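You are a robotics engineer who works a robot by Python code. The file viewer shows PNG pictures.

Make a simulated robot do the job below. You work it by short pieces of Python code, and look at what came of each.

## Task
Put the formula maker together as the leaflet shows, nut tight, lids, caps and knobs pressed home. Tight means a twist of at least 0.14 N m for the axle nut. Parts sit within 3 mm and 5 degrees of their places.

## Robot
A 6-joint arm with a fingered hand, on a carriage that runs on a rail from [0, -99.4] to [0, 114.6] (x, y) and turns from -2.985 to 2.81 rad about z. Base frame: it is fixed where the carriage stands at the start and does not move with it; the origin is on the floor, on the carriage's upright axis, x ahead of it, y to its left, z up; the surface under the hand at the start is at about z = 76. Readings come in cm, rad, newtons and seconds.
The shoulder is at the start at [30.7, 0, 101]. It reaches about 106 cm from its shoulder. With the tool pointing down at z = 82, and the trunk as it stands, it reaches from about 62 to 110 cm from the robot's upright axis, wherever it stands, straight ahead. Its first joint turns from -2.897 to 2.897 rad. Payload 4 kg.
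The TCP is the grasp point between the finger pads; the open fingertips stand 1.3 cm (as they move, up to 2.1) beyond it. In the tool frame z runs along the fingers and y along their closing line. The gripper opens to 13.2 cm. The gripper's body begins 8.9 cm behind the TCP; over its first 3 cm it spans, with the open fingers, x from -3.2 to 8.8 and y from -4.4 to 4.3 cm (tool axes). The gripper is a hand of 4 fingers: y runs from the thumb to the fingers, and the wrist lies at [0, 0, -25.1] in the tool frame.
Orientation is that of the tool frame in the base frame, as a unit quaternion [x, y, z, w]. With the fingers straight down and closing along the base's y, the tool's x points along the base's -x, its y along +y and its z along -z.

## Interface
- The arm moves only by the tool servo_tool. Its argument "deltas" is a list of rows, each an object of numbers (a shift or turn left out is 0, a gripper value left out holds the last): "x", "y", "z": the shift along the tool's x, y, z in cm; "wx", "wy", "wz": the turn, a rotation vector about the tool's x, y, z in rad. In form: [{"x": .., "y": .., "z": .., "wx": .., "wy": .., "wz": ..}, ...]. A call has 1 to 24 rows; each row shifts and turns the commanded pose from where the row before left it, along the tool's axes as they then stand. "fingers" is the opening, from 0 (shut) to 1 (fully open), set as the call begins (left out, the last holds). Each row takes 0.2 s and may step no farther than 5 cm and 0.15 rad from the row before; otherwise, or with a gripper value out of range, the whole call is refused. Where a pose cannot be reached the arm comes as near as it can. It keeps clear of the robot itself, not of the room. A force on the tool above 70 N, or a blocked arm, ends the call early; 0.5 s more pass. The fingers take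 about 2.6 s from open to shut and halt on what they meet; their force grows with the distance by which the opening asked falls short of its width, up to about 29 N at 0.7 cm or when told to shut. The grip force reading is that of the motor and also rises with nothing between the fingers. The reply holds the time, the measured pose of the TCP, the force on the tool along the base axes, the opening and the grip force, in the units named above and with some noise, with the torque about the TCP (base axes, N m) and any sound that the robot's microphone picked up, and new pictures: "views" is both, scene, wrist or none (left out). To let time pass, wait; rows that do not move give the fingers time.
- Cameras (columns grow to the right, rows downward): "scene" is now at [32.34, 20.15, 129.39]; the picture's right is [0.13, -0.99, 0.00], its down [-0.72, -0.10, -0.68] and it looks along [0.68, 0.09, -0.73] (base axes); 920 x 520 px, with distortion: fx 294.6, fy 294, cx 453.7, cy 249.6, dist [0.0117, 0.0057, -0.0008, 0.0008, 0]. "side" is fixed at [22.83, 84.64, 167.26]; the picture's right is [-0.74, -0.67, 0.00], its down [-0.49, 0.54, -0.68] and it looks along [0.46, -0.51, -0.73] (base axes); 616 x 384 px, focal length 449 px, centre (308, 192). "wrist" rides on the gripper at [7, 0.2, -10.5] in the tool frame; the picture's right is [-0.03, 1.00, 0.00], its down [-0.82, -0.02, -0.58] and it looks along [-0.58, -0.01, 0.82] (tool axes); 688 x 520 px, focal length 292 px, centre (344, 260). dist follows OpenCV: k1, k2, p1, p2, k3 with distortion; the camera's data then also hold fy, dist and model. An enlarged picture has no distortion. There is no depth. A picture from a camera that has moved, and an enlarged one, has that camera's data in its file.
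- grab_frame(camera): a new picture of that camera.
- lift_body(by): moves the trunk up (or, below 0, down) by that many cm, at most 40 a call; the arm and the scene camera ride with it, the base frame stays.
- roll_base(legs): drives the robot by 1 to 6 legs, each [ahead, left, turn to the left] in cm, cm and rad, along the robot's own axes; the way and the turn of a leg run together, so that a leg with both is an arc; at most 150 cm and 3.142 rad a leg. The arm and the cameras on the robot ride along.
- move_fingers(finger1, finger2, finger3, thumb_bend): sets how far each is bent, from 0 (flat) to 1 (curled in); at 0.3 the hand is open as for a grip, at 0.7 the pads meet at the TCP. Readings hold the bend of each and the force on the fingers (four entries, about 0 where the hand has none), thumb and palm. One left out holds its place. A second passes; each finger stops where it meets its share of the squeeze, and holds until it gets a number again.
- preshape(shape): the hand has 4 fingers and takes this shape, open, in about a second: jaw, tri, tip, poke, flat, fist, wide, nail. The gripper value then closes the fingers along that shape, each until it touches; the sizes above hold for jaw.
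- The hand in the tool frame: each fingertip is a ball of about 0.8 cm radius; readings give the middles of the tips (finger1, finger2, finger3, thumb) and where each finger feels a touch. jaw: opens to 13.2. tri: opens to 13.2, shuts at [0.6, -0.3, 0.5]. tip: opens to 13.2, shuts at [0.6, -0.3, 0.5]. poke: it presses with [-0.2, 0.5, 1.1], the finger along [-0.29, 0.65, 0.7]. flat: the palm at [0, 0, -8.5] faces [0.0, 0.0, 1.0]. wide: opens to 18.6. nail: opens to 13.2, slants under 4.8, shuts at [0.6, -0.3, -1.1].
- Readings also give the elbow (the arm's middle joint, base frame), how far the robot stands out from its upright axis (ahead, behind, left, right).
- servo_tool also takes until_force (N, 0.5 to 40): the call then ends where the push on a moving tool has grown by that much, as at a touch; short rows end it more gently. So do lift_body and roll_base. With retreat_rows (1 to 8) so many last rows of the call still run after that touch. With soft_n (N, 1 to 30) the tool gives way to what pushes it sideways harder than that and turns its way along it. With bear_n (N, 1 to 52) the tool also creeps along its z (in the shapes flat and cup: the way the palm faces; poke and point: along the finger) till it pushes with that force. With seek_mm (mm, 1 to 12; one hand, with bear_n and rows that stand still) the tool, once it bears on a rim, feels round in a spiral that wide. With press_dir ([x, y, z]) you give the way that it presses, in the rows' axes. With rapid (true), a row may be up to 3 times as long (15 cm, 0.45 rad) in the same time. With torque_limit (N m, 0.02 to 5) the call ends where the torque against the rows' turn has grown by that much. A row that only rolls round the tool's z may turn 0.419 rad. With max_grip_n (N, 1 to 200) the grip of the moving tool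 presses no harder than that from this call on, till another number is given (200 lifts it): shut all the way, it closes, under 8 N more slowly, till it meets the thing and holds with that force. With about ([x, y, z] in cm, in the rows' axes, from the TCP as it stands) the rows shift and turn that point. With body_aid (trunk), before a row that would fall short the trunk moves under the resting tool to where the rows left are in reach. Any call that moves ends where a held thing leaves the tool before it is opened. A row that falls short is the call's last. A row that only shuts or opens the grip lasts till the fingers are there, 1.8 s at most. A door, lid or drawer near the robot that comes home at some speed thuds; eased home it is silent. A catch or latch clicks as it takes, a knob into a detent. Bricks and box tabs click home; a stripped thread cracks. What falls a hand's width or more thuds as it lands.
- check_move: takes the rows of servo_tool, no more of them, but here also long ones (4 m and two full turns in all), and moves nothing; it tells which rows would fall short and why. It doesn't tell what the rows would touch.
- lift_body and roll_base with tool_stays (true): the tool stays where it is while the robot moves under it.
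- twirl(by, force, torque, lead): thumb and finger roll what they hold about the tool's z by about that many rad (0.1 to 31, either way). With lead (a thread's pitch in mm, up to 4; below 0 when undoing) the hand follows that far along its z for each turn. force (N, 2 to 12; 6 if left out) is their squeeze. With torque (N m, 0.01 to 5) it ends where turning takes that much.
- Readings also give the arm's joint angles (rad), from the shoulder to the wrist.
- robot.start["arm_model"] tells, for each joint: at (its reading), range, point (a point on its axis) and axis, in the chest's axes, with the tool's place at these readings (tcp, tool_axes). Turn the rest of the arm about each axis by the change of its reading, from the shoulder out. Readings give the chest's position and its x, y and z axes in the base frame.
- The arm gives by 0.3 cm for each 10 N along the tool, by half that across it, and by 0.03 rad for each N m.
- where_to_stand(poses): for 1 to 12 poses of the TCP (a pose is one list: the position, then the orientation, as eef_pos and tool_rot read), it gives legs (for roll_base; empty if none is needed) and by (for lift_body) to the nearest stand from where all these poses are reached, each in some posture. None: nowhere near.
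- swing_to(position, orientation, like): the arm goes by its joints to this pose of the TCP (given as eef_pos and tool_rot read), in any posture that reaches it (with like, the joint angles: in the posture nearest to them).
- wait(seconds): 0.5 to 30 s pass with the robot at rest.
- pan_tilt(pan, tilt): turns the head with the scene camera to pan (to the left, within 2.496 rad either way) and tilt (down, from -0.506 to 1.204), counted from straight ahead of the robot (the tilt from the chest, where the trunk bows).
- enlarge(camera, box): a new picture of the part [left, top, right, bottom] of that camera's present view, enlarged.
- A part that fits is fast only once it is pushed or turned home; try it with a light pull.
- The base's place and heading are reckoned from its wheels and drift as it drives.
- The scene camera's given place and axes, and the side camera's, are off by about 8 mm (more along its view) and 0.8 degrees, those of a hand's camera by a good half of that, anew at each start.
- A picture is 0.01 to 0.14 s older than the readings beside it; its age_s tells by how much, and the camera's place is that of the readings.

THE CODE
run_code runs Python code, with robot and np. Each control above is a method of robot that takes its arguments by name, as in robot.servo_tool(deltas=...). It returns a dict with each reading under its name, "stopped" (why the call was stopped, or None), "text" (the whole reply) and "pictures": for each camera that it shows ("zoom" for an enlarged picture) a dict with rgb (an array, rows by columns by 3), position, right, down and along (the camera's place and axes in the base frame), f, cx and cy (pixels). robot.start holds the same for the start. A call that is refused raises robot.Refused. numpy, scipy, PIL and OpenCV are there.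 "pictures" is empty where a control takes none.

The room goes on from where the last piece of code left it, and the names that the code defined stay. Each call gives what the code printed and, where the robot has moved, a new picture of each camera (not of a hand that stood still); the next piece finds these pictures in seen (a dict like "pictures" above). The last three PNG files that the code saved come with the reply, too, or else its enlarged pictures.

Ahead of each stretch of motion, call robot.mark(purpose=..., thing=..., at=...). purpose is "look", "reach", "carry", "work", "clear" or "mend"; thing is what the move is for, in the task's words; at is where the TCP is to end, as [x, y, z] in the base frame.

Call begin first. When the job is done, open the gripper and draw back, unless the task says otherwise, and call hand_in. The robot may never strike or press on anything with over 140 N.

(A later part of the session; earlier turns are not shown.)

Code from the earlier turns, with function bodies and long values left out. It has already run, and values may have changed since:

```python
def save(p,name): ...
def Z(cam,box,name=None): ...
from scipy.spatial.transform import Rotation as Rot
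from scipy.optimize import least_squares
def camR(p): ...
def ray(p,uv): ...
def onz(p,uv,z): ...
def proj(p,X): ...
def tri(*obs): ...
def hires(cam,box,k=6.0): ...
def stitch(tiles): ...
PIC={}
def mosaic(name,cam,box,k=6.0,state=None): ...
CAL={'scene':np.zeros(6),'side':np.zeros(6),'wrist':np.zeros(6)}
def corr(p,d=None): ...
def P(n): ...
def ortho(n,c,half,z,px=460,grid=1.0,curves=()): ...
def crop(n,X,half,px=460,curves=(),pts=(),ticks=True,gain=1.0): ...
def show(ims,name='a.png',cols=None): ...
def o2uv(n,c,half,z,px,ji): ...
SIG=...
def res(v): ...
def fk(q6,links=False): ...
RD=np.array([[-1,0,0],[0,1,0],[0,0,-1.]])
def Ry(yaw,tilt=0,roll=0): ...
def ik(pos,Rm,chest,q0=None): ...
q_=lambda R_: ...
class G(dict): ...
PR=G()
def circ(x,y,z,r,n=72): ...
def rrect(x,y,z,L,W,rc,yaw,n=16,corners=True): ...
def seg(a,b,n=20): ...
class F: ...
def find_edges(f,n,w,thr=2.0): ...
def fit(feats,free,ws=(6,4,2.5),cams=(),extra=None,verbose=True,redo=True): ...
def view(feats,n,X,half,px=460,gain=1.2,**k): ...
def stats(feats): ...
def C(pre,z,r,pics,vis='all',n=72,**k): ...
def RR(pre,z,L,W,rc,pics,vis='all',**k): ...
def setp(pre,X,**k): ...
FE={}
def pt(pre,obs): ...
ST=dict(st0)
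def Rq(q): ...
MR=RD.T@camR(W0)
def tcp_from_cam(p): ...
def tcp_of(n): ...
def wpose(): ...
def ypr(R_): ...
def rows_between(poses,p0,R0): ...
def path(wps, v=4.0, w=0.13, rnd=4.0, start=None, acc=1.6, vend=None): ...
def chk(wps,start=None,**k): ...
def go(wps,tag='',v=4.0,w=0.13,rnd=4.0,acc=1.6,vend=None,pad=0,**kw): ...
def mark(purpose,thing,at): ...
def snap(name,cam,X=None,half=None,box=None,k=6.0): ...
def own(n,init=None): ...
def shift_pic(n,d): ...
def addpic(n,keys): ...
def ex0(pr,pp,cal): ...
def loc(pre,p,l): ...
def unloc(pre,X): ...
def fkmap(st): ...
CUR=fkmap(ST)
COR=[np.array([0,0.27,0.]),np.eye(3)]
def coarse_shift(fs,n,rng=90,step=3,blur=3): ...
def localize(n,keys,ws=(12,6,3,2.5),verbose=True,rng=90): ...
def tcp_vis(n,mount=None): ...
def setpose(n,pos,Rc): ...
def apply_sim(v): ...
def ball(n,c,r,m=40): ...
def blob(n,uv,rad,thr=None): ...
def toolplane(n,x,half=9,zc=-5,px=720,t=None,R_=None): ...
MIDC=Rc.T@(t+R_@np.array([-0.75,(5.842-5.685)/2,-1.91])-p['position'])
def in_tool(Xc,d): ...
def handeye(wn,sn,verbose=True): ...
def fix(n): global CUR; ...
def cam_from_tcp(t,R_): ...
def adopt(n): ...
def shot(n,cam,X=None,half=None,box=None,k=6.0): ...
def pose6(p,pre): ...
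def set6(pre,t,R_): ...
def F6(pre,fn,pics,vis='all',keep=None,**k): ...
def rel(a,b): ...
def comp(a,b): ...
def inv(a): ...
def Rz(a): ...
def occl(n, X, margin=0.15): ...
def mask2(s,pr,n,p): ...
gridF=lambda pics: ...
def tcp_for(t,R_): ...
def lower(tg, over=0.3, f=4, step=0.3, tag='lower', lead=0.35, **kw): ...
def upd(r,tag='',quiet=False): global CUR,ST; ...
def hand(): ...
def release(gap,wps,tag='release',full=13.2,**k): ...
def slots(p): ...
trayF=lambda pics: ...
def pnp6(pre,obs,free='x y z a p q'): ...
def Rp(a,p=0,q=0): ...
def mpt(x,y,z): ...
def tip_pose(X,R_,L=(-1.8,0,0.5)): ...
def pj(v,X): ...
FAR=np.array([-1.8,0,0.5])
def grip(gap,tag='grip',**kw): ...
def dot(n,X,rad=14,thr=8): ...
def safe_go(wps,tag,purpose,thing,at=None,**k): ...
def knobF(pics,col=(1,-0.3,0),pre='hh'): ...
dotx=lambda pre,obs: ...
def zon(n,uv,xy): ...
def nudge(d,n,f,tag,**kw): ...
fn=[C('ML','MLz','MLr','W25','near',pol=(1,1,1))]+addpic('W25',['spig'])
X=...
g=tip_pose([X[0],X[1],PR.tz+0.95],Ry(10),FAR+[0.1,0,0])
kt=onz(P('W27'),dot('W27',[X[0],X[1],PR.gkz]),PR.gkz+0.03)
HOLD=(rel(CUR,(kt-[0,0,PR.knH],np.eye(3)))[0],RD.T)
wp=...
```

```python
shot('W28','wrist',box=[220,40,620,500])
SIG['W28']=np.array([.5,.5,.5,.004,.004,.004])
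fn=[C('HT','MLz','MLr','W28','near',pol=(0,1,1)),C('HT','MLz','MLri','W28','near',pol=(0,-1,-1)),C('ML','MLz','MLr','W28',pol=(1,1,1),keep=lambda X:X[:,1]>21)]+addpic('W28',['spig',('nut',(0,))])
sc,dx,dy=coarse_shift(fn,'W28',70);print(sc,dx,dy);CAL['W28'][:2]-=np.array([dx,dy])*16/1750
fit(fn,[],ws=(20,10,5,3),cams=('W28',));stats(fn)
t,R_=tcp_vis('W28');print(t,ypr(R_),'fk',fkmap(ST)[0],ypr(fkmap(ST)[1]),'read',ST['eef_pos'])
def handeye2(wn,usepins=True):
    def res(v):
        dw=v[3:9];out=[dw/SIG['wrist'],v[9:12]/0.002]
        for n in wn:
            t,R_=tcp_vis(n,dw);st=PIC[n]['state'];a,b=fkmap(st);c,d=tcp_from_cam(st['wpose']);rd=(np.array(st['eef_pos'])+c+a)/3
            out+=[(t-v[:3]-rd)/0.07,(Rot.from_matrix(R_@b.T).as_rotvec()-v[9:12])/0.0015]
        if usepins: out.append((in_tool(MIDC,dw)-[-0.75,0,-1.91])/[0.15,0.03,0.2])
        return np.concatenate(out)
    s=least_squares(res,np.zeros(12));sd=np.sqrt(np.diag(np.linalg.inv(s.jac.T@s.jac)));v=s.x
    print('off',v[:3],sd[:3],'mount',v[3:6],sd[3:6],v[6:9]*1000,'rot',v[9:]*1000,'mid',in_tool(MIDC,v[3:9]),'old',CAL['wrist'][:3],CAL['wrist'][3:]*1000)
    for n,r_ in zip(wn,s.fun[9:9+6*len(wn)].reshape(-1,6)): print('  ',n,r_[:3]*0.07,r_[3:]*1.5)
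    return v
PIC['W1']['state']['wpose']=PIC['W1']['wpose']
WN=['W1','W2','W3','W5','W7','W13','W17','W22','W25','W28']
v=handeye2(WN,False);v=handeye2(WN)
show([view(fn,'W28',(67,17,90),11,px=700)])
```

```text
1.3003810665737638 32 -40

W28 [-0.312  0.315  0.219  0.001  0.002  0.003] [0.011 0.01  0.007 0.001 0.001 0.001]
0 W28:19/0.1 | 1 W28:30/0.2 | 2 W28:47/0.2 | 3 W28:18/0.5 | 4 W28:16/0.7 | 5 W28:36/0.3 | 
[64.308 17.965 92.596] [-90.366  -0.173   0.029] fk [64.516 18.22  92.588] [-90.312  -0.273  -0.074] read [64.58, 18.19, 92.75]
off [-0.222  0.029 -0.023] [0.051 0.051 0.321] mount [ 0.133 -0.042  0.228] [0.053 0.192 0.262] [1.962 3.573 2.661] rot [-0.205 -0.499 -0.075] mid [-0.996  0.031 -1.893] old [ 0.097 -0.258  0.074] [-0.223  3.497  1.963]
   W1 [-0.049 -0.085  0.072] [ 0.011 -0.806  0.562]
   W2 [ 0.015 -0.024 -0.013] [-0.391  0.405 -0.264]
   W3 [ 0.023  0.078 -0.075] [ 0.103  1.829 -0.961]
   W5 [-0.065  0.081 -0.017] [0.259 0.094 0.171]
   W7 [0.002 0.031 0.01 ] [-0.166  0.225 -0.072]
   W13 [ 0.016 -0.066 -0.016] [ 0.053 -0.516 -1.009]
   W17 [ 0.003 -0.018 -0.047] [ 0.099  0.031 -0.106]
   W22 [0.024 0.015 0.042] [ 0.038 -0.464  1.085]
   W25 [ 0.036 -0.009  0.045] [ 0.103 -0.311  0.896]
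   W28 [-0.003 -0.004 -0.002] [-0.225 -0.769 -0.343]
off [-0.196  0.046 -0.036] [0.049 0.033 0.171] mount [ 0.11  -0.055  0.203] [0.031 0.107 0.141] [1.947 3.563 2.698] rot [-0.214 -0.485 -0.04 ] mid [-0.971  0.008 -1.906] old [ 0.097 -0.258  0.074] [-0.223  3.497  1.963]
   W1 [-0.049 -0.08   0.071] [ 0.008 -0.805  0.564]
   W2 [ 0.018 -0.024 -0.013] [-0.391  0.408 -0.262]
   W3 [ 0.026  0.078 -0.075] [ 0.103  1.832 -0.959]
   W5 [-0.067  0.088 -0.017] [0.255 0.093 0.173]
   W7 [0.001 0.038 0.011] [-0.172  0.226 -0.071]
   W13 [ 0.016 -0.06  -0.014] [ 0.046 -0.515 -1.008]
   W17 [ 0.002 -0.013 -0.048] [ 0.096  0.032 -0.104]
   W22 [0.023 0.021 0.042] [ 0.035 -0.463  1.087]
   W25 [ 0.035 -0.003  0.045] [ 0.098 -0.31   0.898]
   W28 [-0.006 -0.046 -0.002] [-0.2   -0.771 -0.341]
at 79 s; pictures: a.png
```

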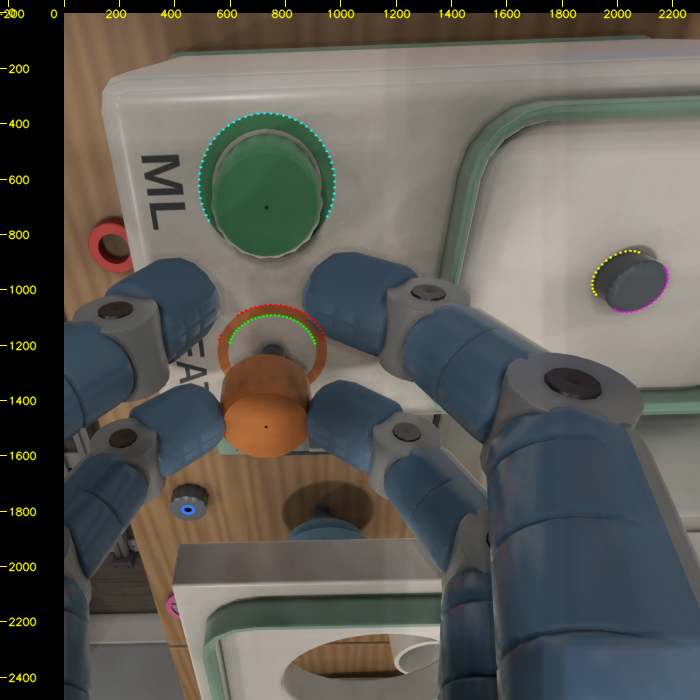

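```python
CAL['wrist']=v[3:9].copy();COR0=[v[:3].copy(),Rot.from_rotvec(v[9:12]).as_matrix()]
fix('W28')
PIC['W28']['occ']=True
kt=zon('W28',blob('W28',(733,1497),12,8)[0],CUR[0][:2]+(CUR[1]@[-1.89,0,0])[:2]);print(kt)
set6('hh',kt-[0,0,PR.knH],Rz(-90));d=dot('W28',kt)
fs=knobF('W28');fit(fs,'hhx hhy hhz hhp hhq',ws=(10,5,3),extra=dotx('hh',{'W28':d}));stats(fs)
HOLD=rel(CUR,pose6(PR,'hh'));print(HOLD[0],[PR.HTx,PR.HTy])
show([view(fs+fn,'W28',(PR.HTx,PR.HTy,91),3,px=450,gain=1.6),crop('S28',(PR.HTx,PR.HTy,91.5),3,px=450,gain=1.6,curves=[f.geo(PR,'S28')[0] for f in fs])])
```

```text
fix W28 tcp [64.302 18.182 92.598] [-90.334  -0.297  -0.002] cor [-0.214 -0.037  0.01 ] [-0.414 -1.256 -0.382]
[64.33  16.291 92.713]
hhx=64.33(0.01) hhy=16.43(0.01) hhz=91.27(0.02) hhp=0.71(0.26) hhq=-0.07(0.27)
0 W28:31/0.2 | 1 W28:26/0.3 | 2 W28:30/0.3 | 
[-1.747  0.04   1.337] [np.float64(64.53386709598281), np.float64(16.593678574660878)]
at 79 s; pictures: a.png
```

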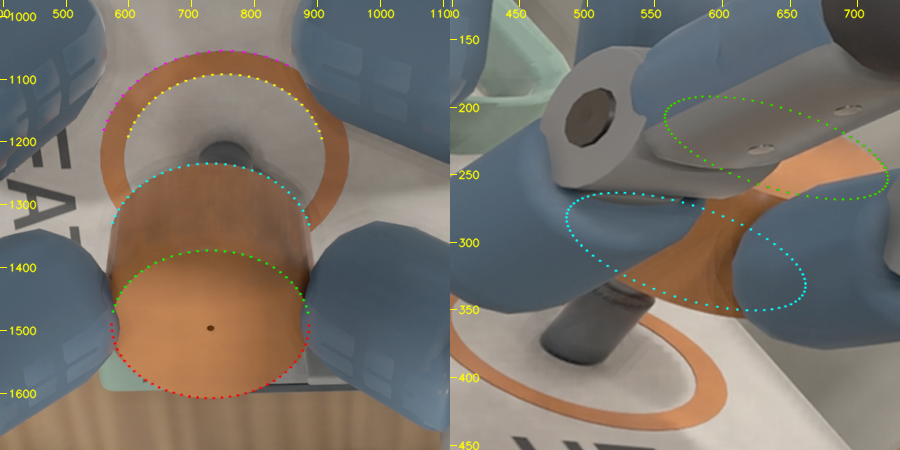

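```python
def inbox(n,box):
    def k(X): uv=proj(P(n),X);return (uv[:,0]>box[0])&(uv[:,0]<box[2])&(uv[:,1]>box[1])&(uv[:,1]<box[3])
    return k
def boxed(f,n,box):
    g=F(f.fn,[n],f.vis,inbox(n,box),f.tool,f.wt,f.pol);return g
PIC['S28']['occ']=False
f2=[boxed(fs[2],'S28',(520,300,615,380)),boxed(fs[0],'S28',(690,200,730,245)),boxed(fs[1],'S28',(600,230,655,270))]
fS=[C('HT','MLz','MLr','S28','near',pol=(0,1,1)),C('HT','MLz','MLri','S28','near',pol=(0,-1,-1)),C('ML','MLz','MLr','S28','near',pol=(1,1,1))]
fit(fs+f2+fS,'hhx hhy hhz hhp hhq',ws=(10,5,3),cams=('S28',),extra=dotx('hh',{'W28':d}));stats(fs+f2+fS)
HOLD=rel(CUR,pose6(PR,'hh'));print(HOLD[0],[PR.HTx,PR.HTy])
show([view(fs+fn,'W28',(PR.HTx,PR.HTy,91),3,px=450,gain=1.6),view(f2+fS,'S28',(PR.HTx,PR.HTy,91.5),3,px=450,gain=1.6)])
```

```text
hhx=64.33(0.01) hhy=16.42(0.01) hhz=91.26(0.01) hhp=0.76(0.26) hhq=-0.06(0.27)
S28 [-0.017  0.006 -0.001 -0.    -0.     0.   ] [0.032 0.021 0.037 0.001 0.001 0.001]
0 W28:31/0.3 | 1 W28:26/0.2 | 2 W28:30/0.2 | 3 S28:3/2.6 | 4 S28:7/2.1 | 5 S28:4/0.4 | 6 S28:34/0.2 | 7 S28:34/0.7 | 8 S28:33/0.1 | 
[-1.751  0.039  1.344] [np.float64(64.53386709598281), np.float64(16.593678574660878)]
at 79 s; pictures: a.png
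```

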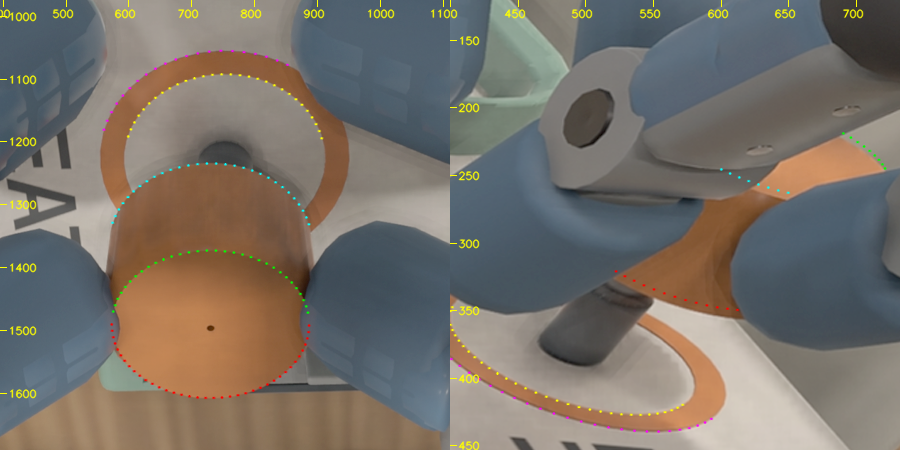

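```python
HOLD=(np.array([-1.85,0.04,1.45]),HOLD[1])
tg=tcp_for([PR.HTx,PR.HTy,PR.MLz+0.07],Rp(-90.3,0.3,0));print(tg[0],ypr(tg[1]))
mark('carry','orange knob',tg[0])
r=lower(tg,over=0.4,f=6,step=0.2,lead=0.22);hand()
def knobtop(n):
    shot(n,'wrist',box=[280,60,620,340]);PIC[n]['occ']=False
    fn=[C('HT','MLz','MLr',[n],'near',pol=(0,1,1)),C('ML','MLz','MLr',[n],pol=(1,1,1),keep=lambda X:X[:,1]>21)]+addpic(n,['spig']);fit(fn,[],ws=(14,6,3),cams=(n,),verbose=False)
    print('orange top',zon(n,dot(n,[PR.HTx,PR.HTy,91.15]),[PR.HTx,PR.HTy]),tcp_vis(n)[0]);return view(fn,n,(PR.HTx,PR.HTy,90.5),3,px=400,gain=1.5)
show([knobtop('W29')])
```

```text
[64.513 18.463 90.957] [-90.635  -0.751   0.064]
[lower] t=82.2 tcp=[64.59 18.43 90.78] ypr=[-90.3  -0.9   0.3] rd=[0.15 0.1  0.09] F=[1.6, 0.9, 4.7] T=[-0.08, -0.03, 0.03] gap=1.91 grip=0.0 stop=None heard: snap
   tips [[1.8, 1.86, 0.49], [-1.78, 1.79, 0.52], [-1.85, -1.82, 0.49], [1.83, -1.68, 0.51]] bend [0.64, 0.64, 0.64, 0.65] ff [0.0, 11.1, 9.4, 0.0, 0.1, 0.1] [None, [-1.86, 1.26, 0.48], [-1.84, -1.3, 0.51], None]
orange top [64.531 16.594 91.094] [64.538 18.446 90.764]
at 82 s; pictures: scene, wrist, side, a.png
```

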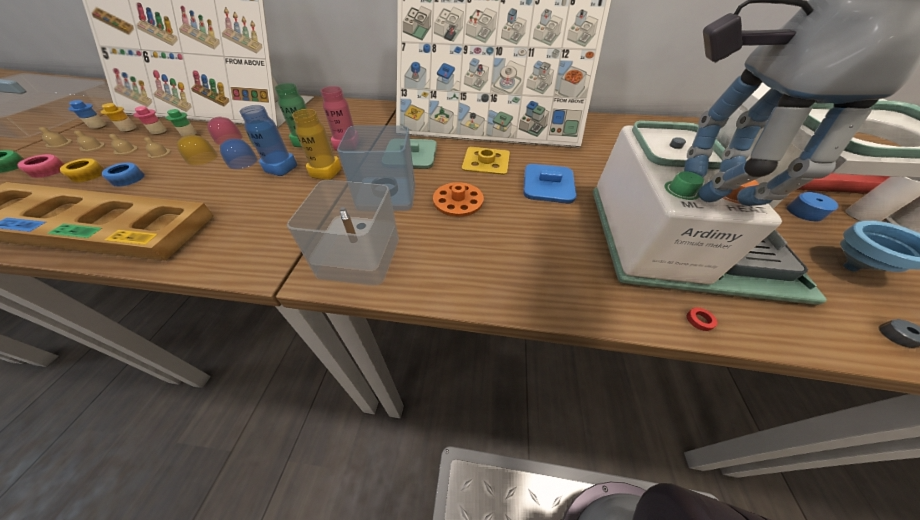

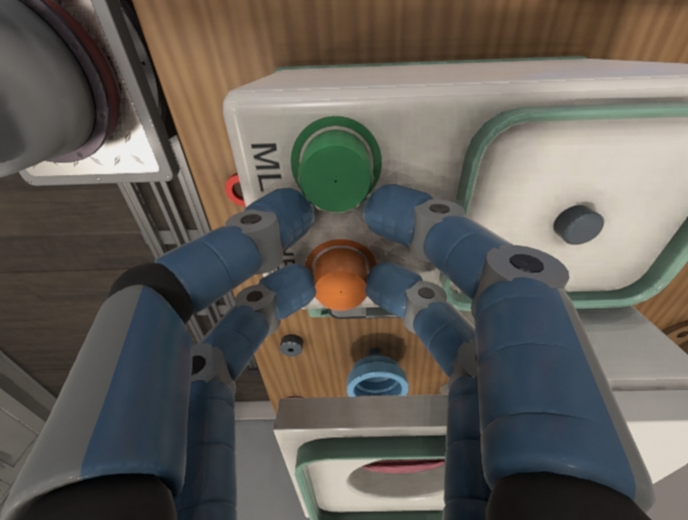

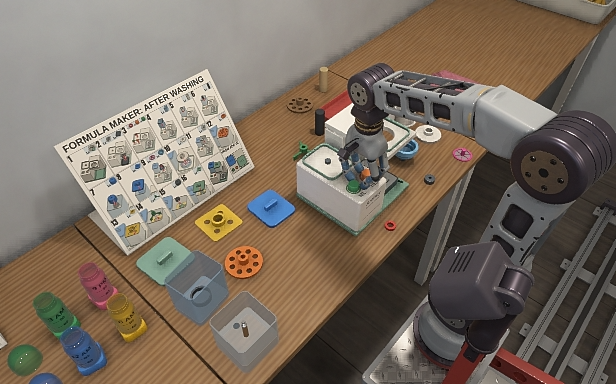

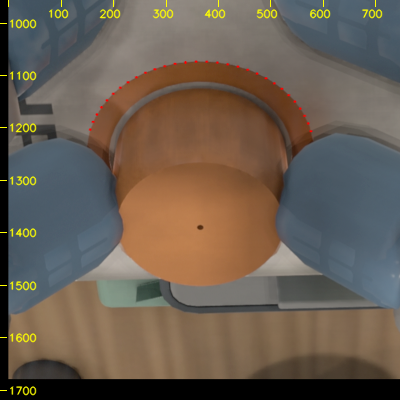

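```python
mark('work','orange knob',CUR[0]+[0,0,0.4])
nudge([0,0,0.9],6,7,'pull');hand();im=knobtop('W30');fix('W30')
if ST['contact_force'][2]<-0.8:
    mark('clear','orange knob',CUR[0]+[-0.5,0,2.5])
    release(3.9,[(CUR[0]+[0,0.1,2.6],None)],v=1.5,acc=1.0,vend=1.0)
    g=tip_pose([PR.rgx,PR.rgy,PR.tz+0.8],Ry(0),FAR);print(g[0])
    wp=[(np.array([57.5,19.3,94.6]),Ry(-78)),(np.array([53.2,17.5,91.5]),Ry(-35)),(np.array([53.6,16,85.]),Ry(-3)),(g[0]+[0,0,2.0],g[1])]
    if safe_go(wp,'reach','reach','seal ring',g[0],v=3.5,w=0.145,rnd=[2,3,2]):
        shot('W31','wrist',box=[250,190,440,340])
        fs=[C('rg','rgz','rgri','W31',pol=(1,0,0)),C('rg','rgz','rgro','W31','far',pol=(-1,0,0)),C('rg','rgb','rgro','W31','near',pol=(0,1,0.5))]
        fit(fs,[],ws=(25,12,5,3),cams=('W31',));stats(fs);fix('W31')
        show([im,view(fs,'W31',(PR.rgx,PR.rgy,77),4,px=400)])
```

```text
[pull] t=84.2 tcp=[64.55 18.47 91.05] ypr=[-90.8  -0.6   0.1] rd=[0.25 0.01 0.08] F=[1.0, -1.2, -2.3] T=[0.06, -0.02, 0.05] gap=1.81 grip=0.1 stop=stopped in row 6: the force on the tool changed by as much as was asked; the commanded pose now lies on the row's line, as far along as the tool got 
   tips [[1.8, 1.86, 0.49], [-1.82, 1.82, 0.6], [-1.79, -1.8, 0.6], [1.83, -1.68, 0.51]] bend [0.64, 0.63, 0.64, 0.65] ff [0.0, 11.0, 9.9, 0.0, 0.0, 0.1] [None, [-1.87, 1.27, 0.58], [-1.77, -1.36, 0.55], None]
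orange top [64.529 16.594 91.098] [64.522 18.465 91.065]
fix W30 tcp [64.522 18.465 91.065] [-90.8    -0.599   0.068] cor [-0.245 -0.042  0.024] [-0.575 -0.132 -0.201]
[release] t=86.0 tcp=[64.43 18.59 93.8 ] ypr=[-90.7  -0.7   0.1] rd=[ 0.26 -0.05  0.08] F=[-0.6, -0.7, 1.0] T=[0.0, 0.0, 0.0] gap=3.78 grip=0.0 stop=None 
[54.189 15.874 77.79 ]
rows 15 margin 0.10
[reach] t=89.4 tcp=[54.2  15.84 79.71] ypr=[0.2 0.3 0.1] rd=[ 0.24  0.1  -0.02] F=[-0.3, 0.6, -0.4] T=[0.02, -0.02, 0.01] gap=3.79 grip=0.0 stop=None 

W31 [ 0.092 -0.035  0.161 -0.     0.    -0.   ] [0.023 0.023 0.031 0.002 0.002 0.002]
0 W31:72/0.2 | 1 W31:18/0.9 | 2 W31:14/0.7 | 
fix W31 tcp [54.272 15.933 79.557] [0.251 0.335 0.091] cor [-0.178  0.051 -0.126] [-0.501 -0.328 -0.12 ]
at 89 s; pictures: scene, wrist, side, a.png
```

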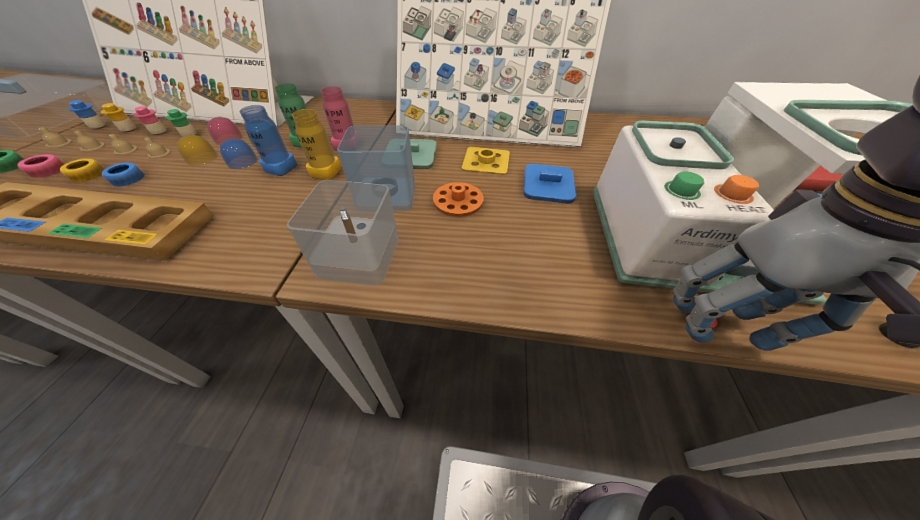

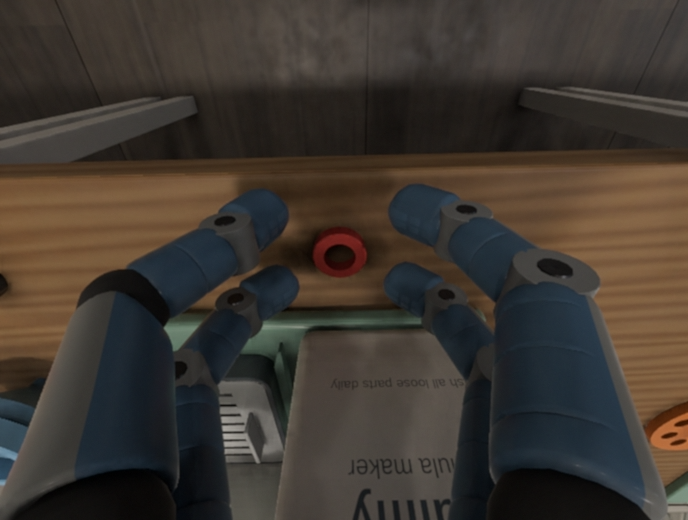

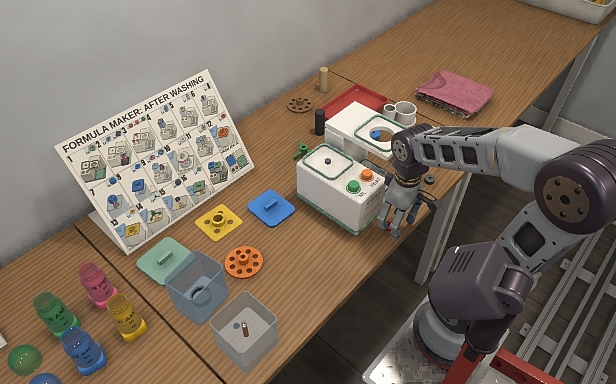

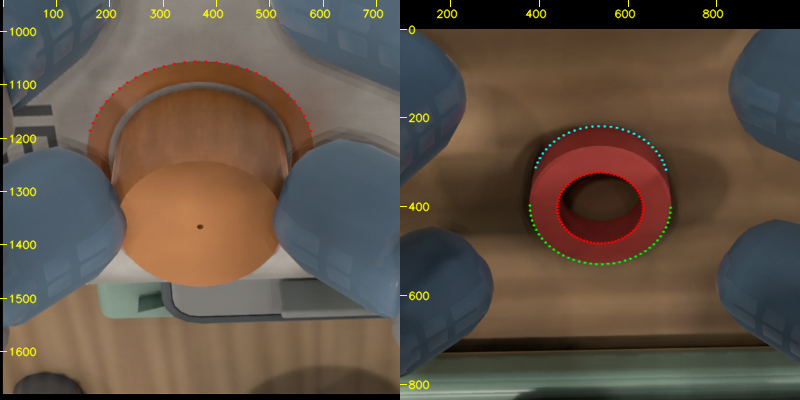

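```python
COR[0]=COR[0]+[-0.04,0,0.06];upd(dict(ST),'x',True)
g=tip_pose([PR.rgx,PR.rgy,PR.tz+0.8],Ry(0),FAR+[0.05,0,0])
mark('reach','seal ring',g[0])
lower(g,over=0.4,f=2.0,step=0.25,lead=0.4);hand()
shot('W32','wrist',box=[270,215,410,340])
ringF=lambda pics,pre='hh':[F6(pre,lambda p:circ(0,0,p.rgz-p.rgb,p.rgri),pics,pol=(1,0,0)),F6(pre,lambda p:circ(0,0,p.rgz-p.rgb,p.rgro),pics,'far',pol=(-1,0,0)),F6(pre,lambda p:circ(0,0,0,p.rgro),pics,'near',pol=(0,1,0.5))]
set6('hh',[PR.rgx,PR.rgy,CUR[0][2]-1.3],np.eye(3));fs=ringF('W32');fit(fs,'hhx hhy',ws=(20,10,4,3));print(rel(CUR,pose6(PR,'hh'))[0],'table by touch',CUR[0][2]-1.3)
show([view(fs,'W32',(PR.rgx,PR.rgy,77),3.5,px=400)])
```

```text
[lower] t=91.3 tcp=[54.13 15.85 77.41] ypr=[-0.3 -0.2 -0.2] rd=[ 0.29 -0.06  0.16] F=[0.7, 1.2, 1.1] T=[-0.02, 0.0, 0.01] gap=3.79 grip=0.0 stop=None 
   tips [[1.78, 2.7, 0.52], [-1.76, 2.69, 0.46], [-1.88, -2.78, 0.52], [1.85, -2.72, 0.65]] bend [0.58, 0.58, 0.58, 0.59] ff [0.0, 0.0, 0.0, 0.0, 0.1, 0.1] 
hhx=56.19(0.00) hhy=15.91(0.00)
[-2.058  0.068  1.306] table by touch 76.10817623495942
at 91 s; pictures: scene, wrist, side, a.png
```

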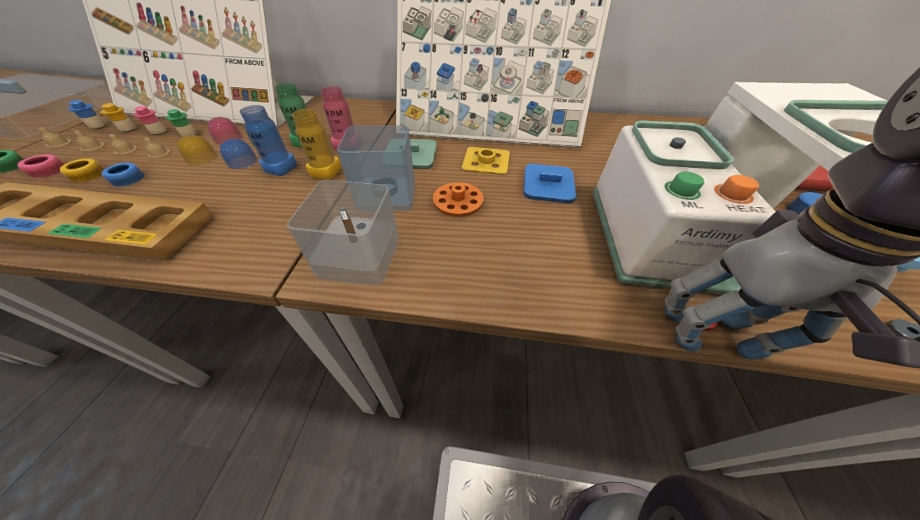

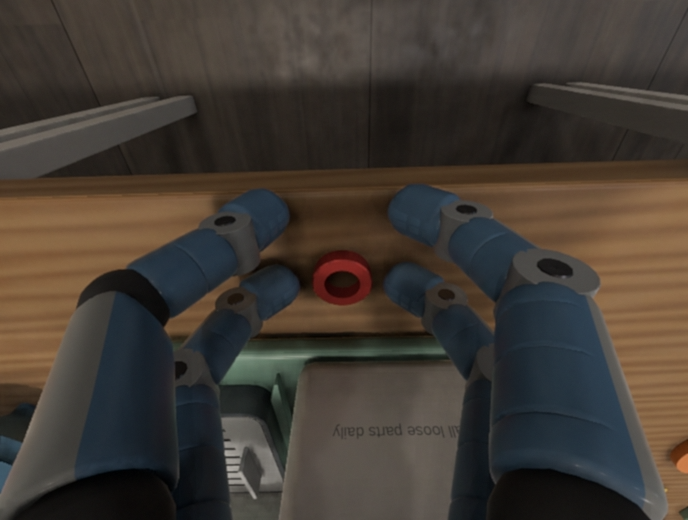

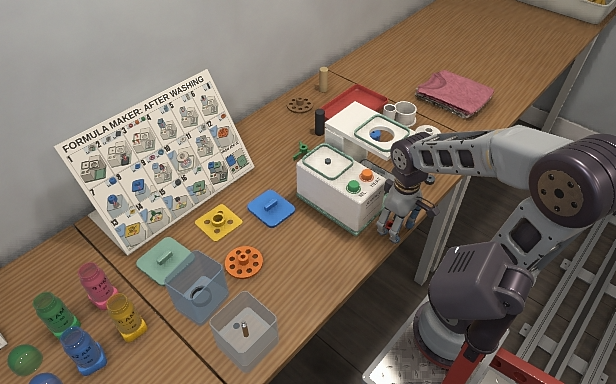

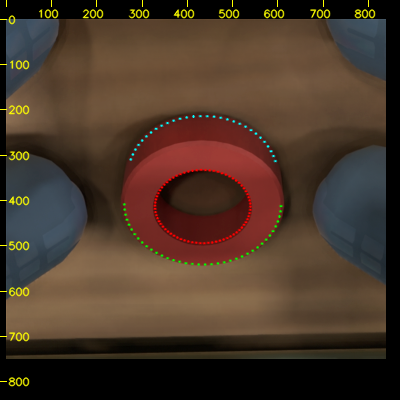

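```python
fit(fs,'hhx hhy hhz',ws=(6,3));stats(fs);print(rel(CUR,pose6(PR,'hh'))[0])
shot('S32','scene',box=[650,265,800,375]);shot('W33','wrist',box=[130,170,560,440])
t,R_=CUR;tips=np.array(ST['fingertips'])@R_.T+t
pa={'W33':blob('W33',(1890,745),60)[0]}
show([crop(n,tips.mean(0),6,px=750,gain=1.5,curves=[ball(n,c,0.8) for c in tips]+[f.geo(PR,n)[0] for f in FE['ring']]) for n in ('W33','S32')])
```

```text
hhx=55.90(0.02) hhy=15.91(0.00) hhz=76.49(0.02)
0 W32:72/0.1 | 1 W32:13/0.9 | 2 W32:16/0.8 | 
[-1.766  0.073  0.925]
at 91 s; pictures: a.png
```

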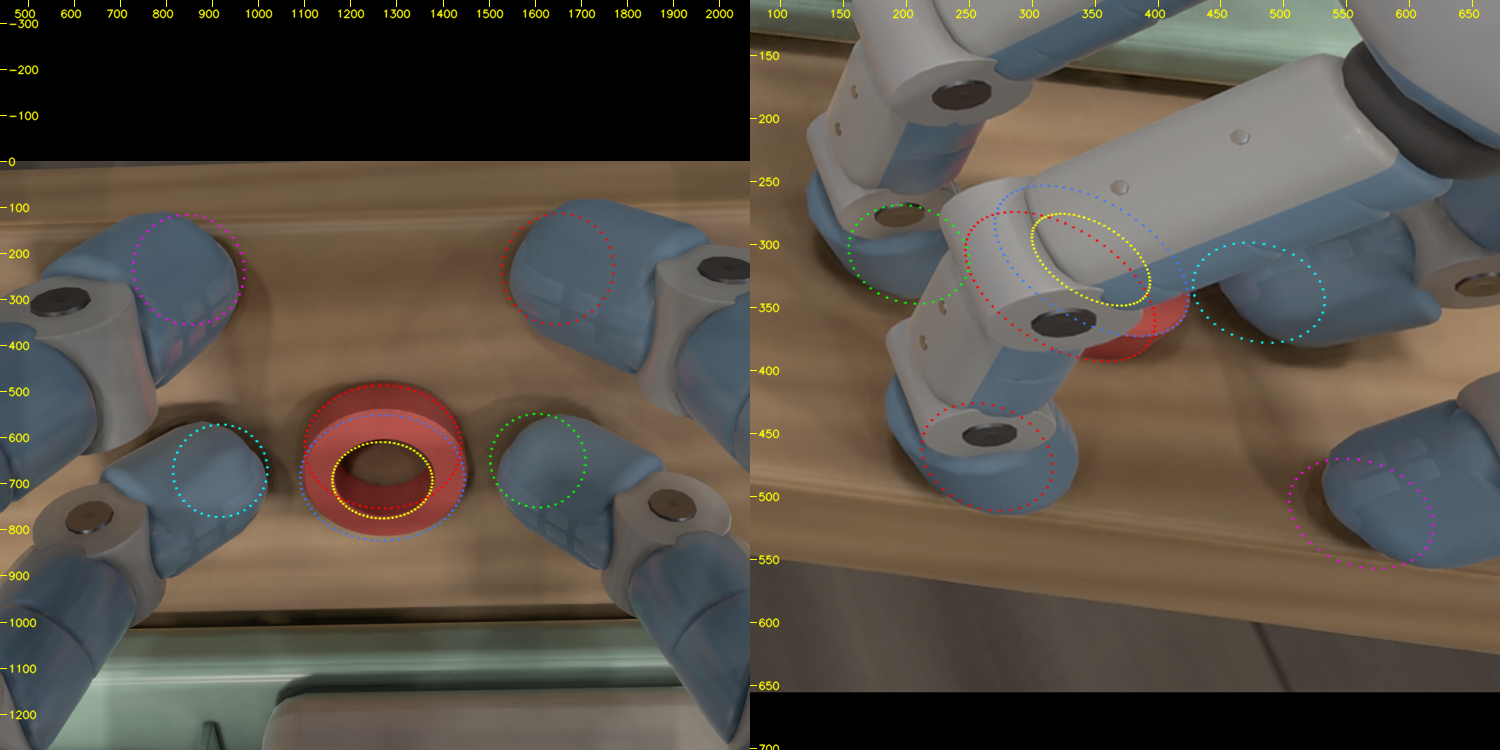

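```python
nudge([0,0.03,-0.8],8,2.0,'touch');hand()
shot('W34','wrist',box=[270,215,410,340])
set6('hh',[55.9,15.9,PR.tz],np.eye(3));fs=ringF('W34');fit(fs,'hhx hhy hhz',ws=(20,10,4,3));print(rel(CUR,pose6(PR,'hh'))[0])
show([view(fs,'W34',(PR.rgx,PR.rgy,77),3.5,px=400)])
```

```text
[touch] t=92.6 tcp=[54.2  15.83 77.36] ypr=[-0.4 -0.2 -0.2] rd=[0.18 0.04 0.13] F=[-0.5, -0.3, 1.3] T=[0.02, 0.0, 0.0] gap=3.83 grip=0.0 stop=stopped in row 4: the force on the tool changed by as much as was asked; the commanded pose now lies on the row's line, as far along as the tool got 
   tips [[1.78, 2.7, 0.52], [-1.76, 2.69, 0.46], [-1.88, -2.78, 0.52], [1.83, -2.66, 0.47]] bend [0.58, 0.58, 0.58, 0.59] ff [0.0, 0.0, 0.0, 0.0, 0.0, 0.0] 
hhx=55.93(0.02) hhy=15.88(0.00) hhz=76.53(0.02)
[-1.727  0.059  0.832]
at 93 s; pictures: scene, wrist, side, a.png
```

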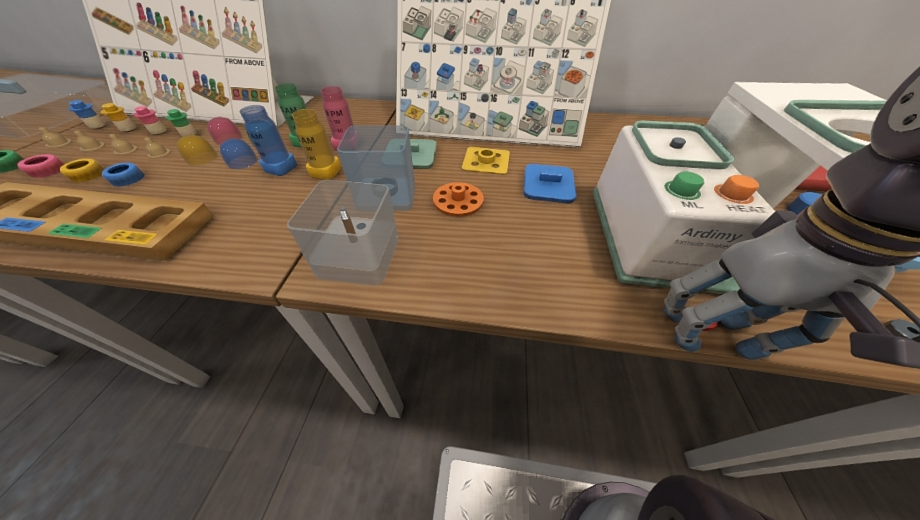

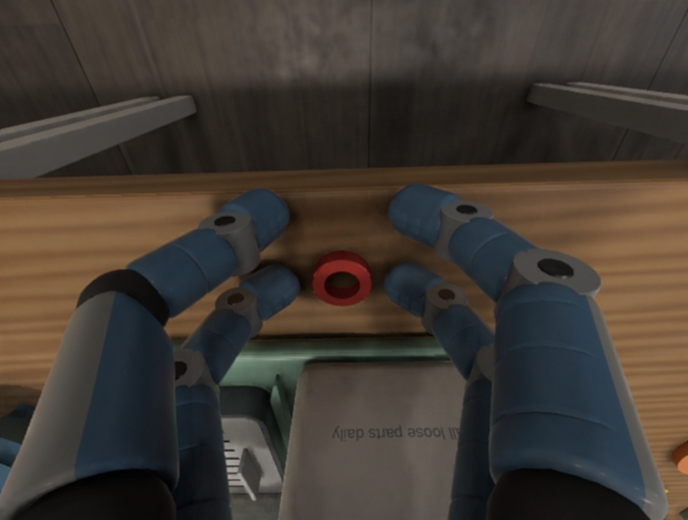

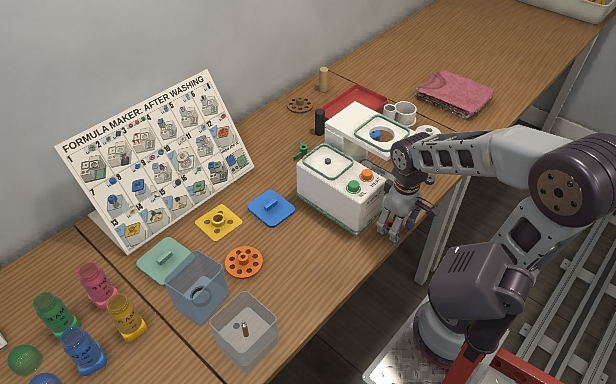

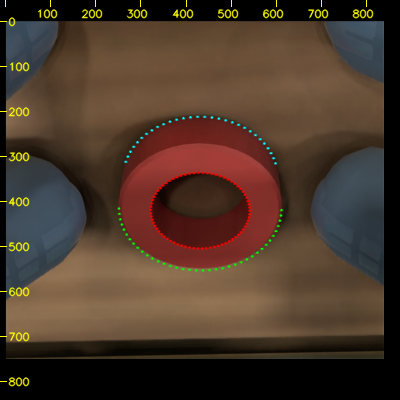

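```python
CAL['wrist'][:3]+=MR.T@np.array([0,0,0.42]);COR[0]=COR[0]+[0,0,0.42];COR0[0]=COR0[0]+[0,0,0.42];upd(dict(ST),'x',True)
mark('reach','seal ring',CUR[0])
grip(2.1)
shot('W35','wrist',box=[270,215,410,340]);fs=ringF('W35');PR['hhz']=PR.tz;fit(fs,'hhx hhy',ws=(20,10,4,3));HOLD=rel(CUR,pose6(PR,'hh'));print(HOLD[0])
im=view(fs,'W35',(PR.rgx,PR.rgy,77),3.5,px=400)
if min(ST['finger forces'][1:3])>0.7:
    mark('carry','seal ring',CUR[0]+[0,0,1.6]);go([(CUR[0]+[0,0,1.6],None)],'lift',v=0.8,acc=0.4);hand()
    shot('W36','wrist',box=[270,215,410,340]);set6('hh',*comp(CUR,HOLD));fs=ringF('W36');fit(fs,'hhx hhy hhz hhp hhq',ws=(20,10,4,3));print(rel(CUR,pose6(PR,'hh'))[0])
    show([im,view(fs,'W36',pose6(PR,'hh')[0],3.5,px=400)])
else: show([im])
```

```text
[grip] t=93.9 tcp=[54.2  15.83 77.78] ypr=[-0.4 -0.2 -0.2] rd=[ 0.19  0.04 -0.26] F=[-0.5, 0.4, 1.9] T=[0.0, -0.02, -0.03] gap=2.20 grip=0.1 stop=None mean force: [0.12, -0.01, 0.35]
   tips [[1.83, 1.84, 0.36], [-1.76, 2.01, 0.53], [-1.81, -1.94, 0.5], [1.8, -1.78, 0.49]] bend [0.64, 0.63, 0.63, 0.63] ff [0.0, 2.2, 1.3, 0.0, 0.1, 0.1] [None, [-1.77, 1.6, 0.91], [-1.89, -1.43, 0.55], None]
hhx=55.93(0.00) hhy=15.83(0.00)
[-1.728  0.02   1.296]
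[lift] t=95.3 tcp=[54.21 15.74 79.34] ypr=[-0.3 -0.2 -0.2] rd=[ 0.34 -0.   -0.35] F=[-0.1, 0.2, -0.4] T=[0.01, -0.04, 0.0] gap=2.12 grip=0.1 stop=None 
   tips [[1.83, 1.84, 0.36], [-1.82, 2.01, 0.56], [-1.84, -1.96, 0.54], [1.8, -1.78, 0.49]] bend [0.64, 0.63, 0.63, 0.63] ff [0.0, 3.2, 3.2, 0.0, 0.0, 0.0] [None, [-1.75, 1.39, 0.56], [-1.9, -1.41, 0.66], None]
hhx=55.94(0.03) hhy=15.74(0.01) hhz=78.00(0.03) hhp=0.07(0.40) hhq=-0.33(0.48)
[-1.722  0.01   1.346]
at 95 s; pictures: scene, wrist, side, a.png
```

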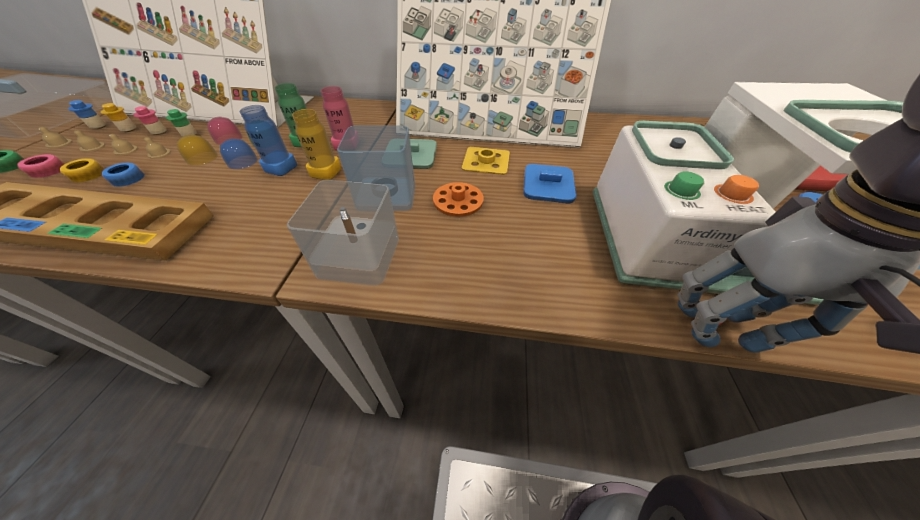

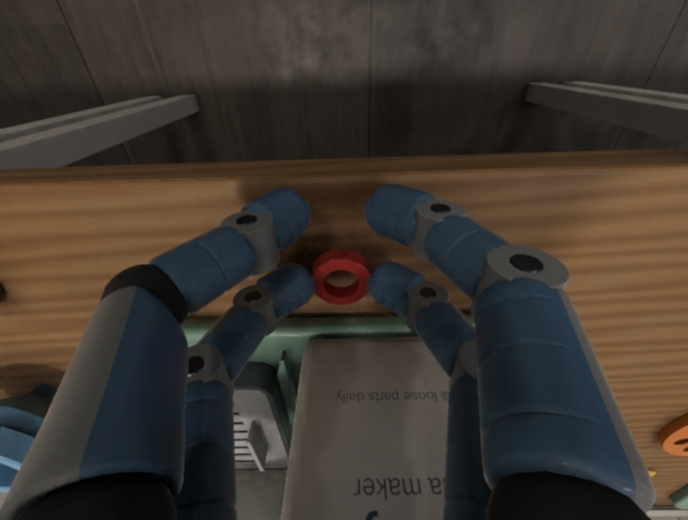

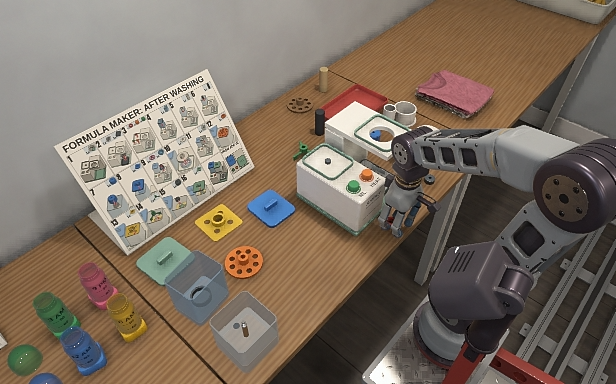

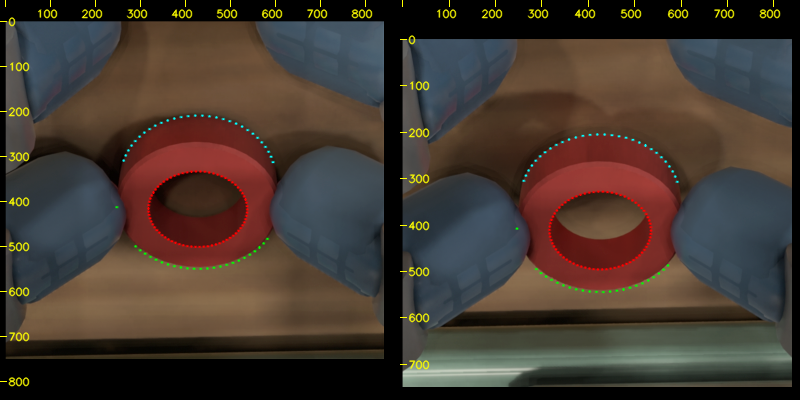

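```python
HOLD=(np.array([-1.725,0.01,1.34]),rel(CUR,pose6(PR,'hh'))[1])
tg=tcp_for([PR.sgx,PR.sgy,PR.sgz+0.8],Rz(-90));print(tg[0],ypr(tg[1]))
wp=[(np.array([53.8,18,88.]),Ry(-20)),(np.array([55.5,21.3,95.2]),Ry(-45)),(tg[0]+[-1.5,0.3,2.3],tg[1]),tg]
if safe_go(wp,'carry','carry','seal ring',tg[0]-[0,0,1.6],v=3.2,w=0.14,rnd=[3,3,1.5],acc=1.0):
    hand();shot('W37','wrist',box=[60,90,560,420]);shot('S37','scene',box=[620,100,760,180])
    set6('hh',*comp(CUR,HOLD));fs=ringF('W37')
    show([crop(n,(PR.sgx-1,PR.sgy,90),8,px=700,gain=1.3,curves=[f.geo(PR,n)[0] for f in FE['spig']+FE['tseat']+fs+FE['rings']]) for n in ('W37','S37')])
```

```text
[74.924 20.742 92.426] [-90.388  -0.286   0.08 ]
rows 16 margin 0.09
[carry] t=99.0 tcp=[74.96 20.81 92.4 ] ypr=[-90.4   0.1  -0. ] rd=[ 0.14 -0.03 -0.27] F=[-0.1, 1.0, -0.9] T=[0.0, 0.0, -0.01] gap=2.19 grip=0.0 stop=None 
   tips [[1.83, 1.84, 0.36], [-1.81, 1.83, 0.48], [-1.79, -1.92, 0.48], [1.8, -1.78, 0.49]] bend [0.64, 0.63, 0.64, 0.63] ff [0.0, 6.0, 6.0, 0.0, 0.0, 0.0] [None, [-1.81, 1.39, 0.64], [-1.93, -1.3, 0.63], None]
at 99 s; pictures: scene, wrist, side, a.png
```

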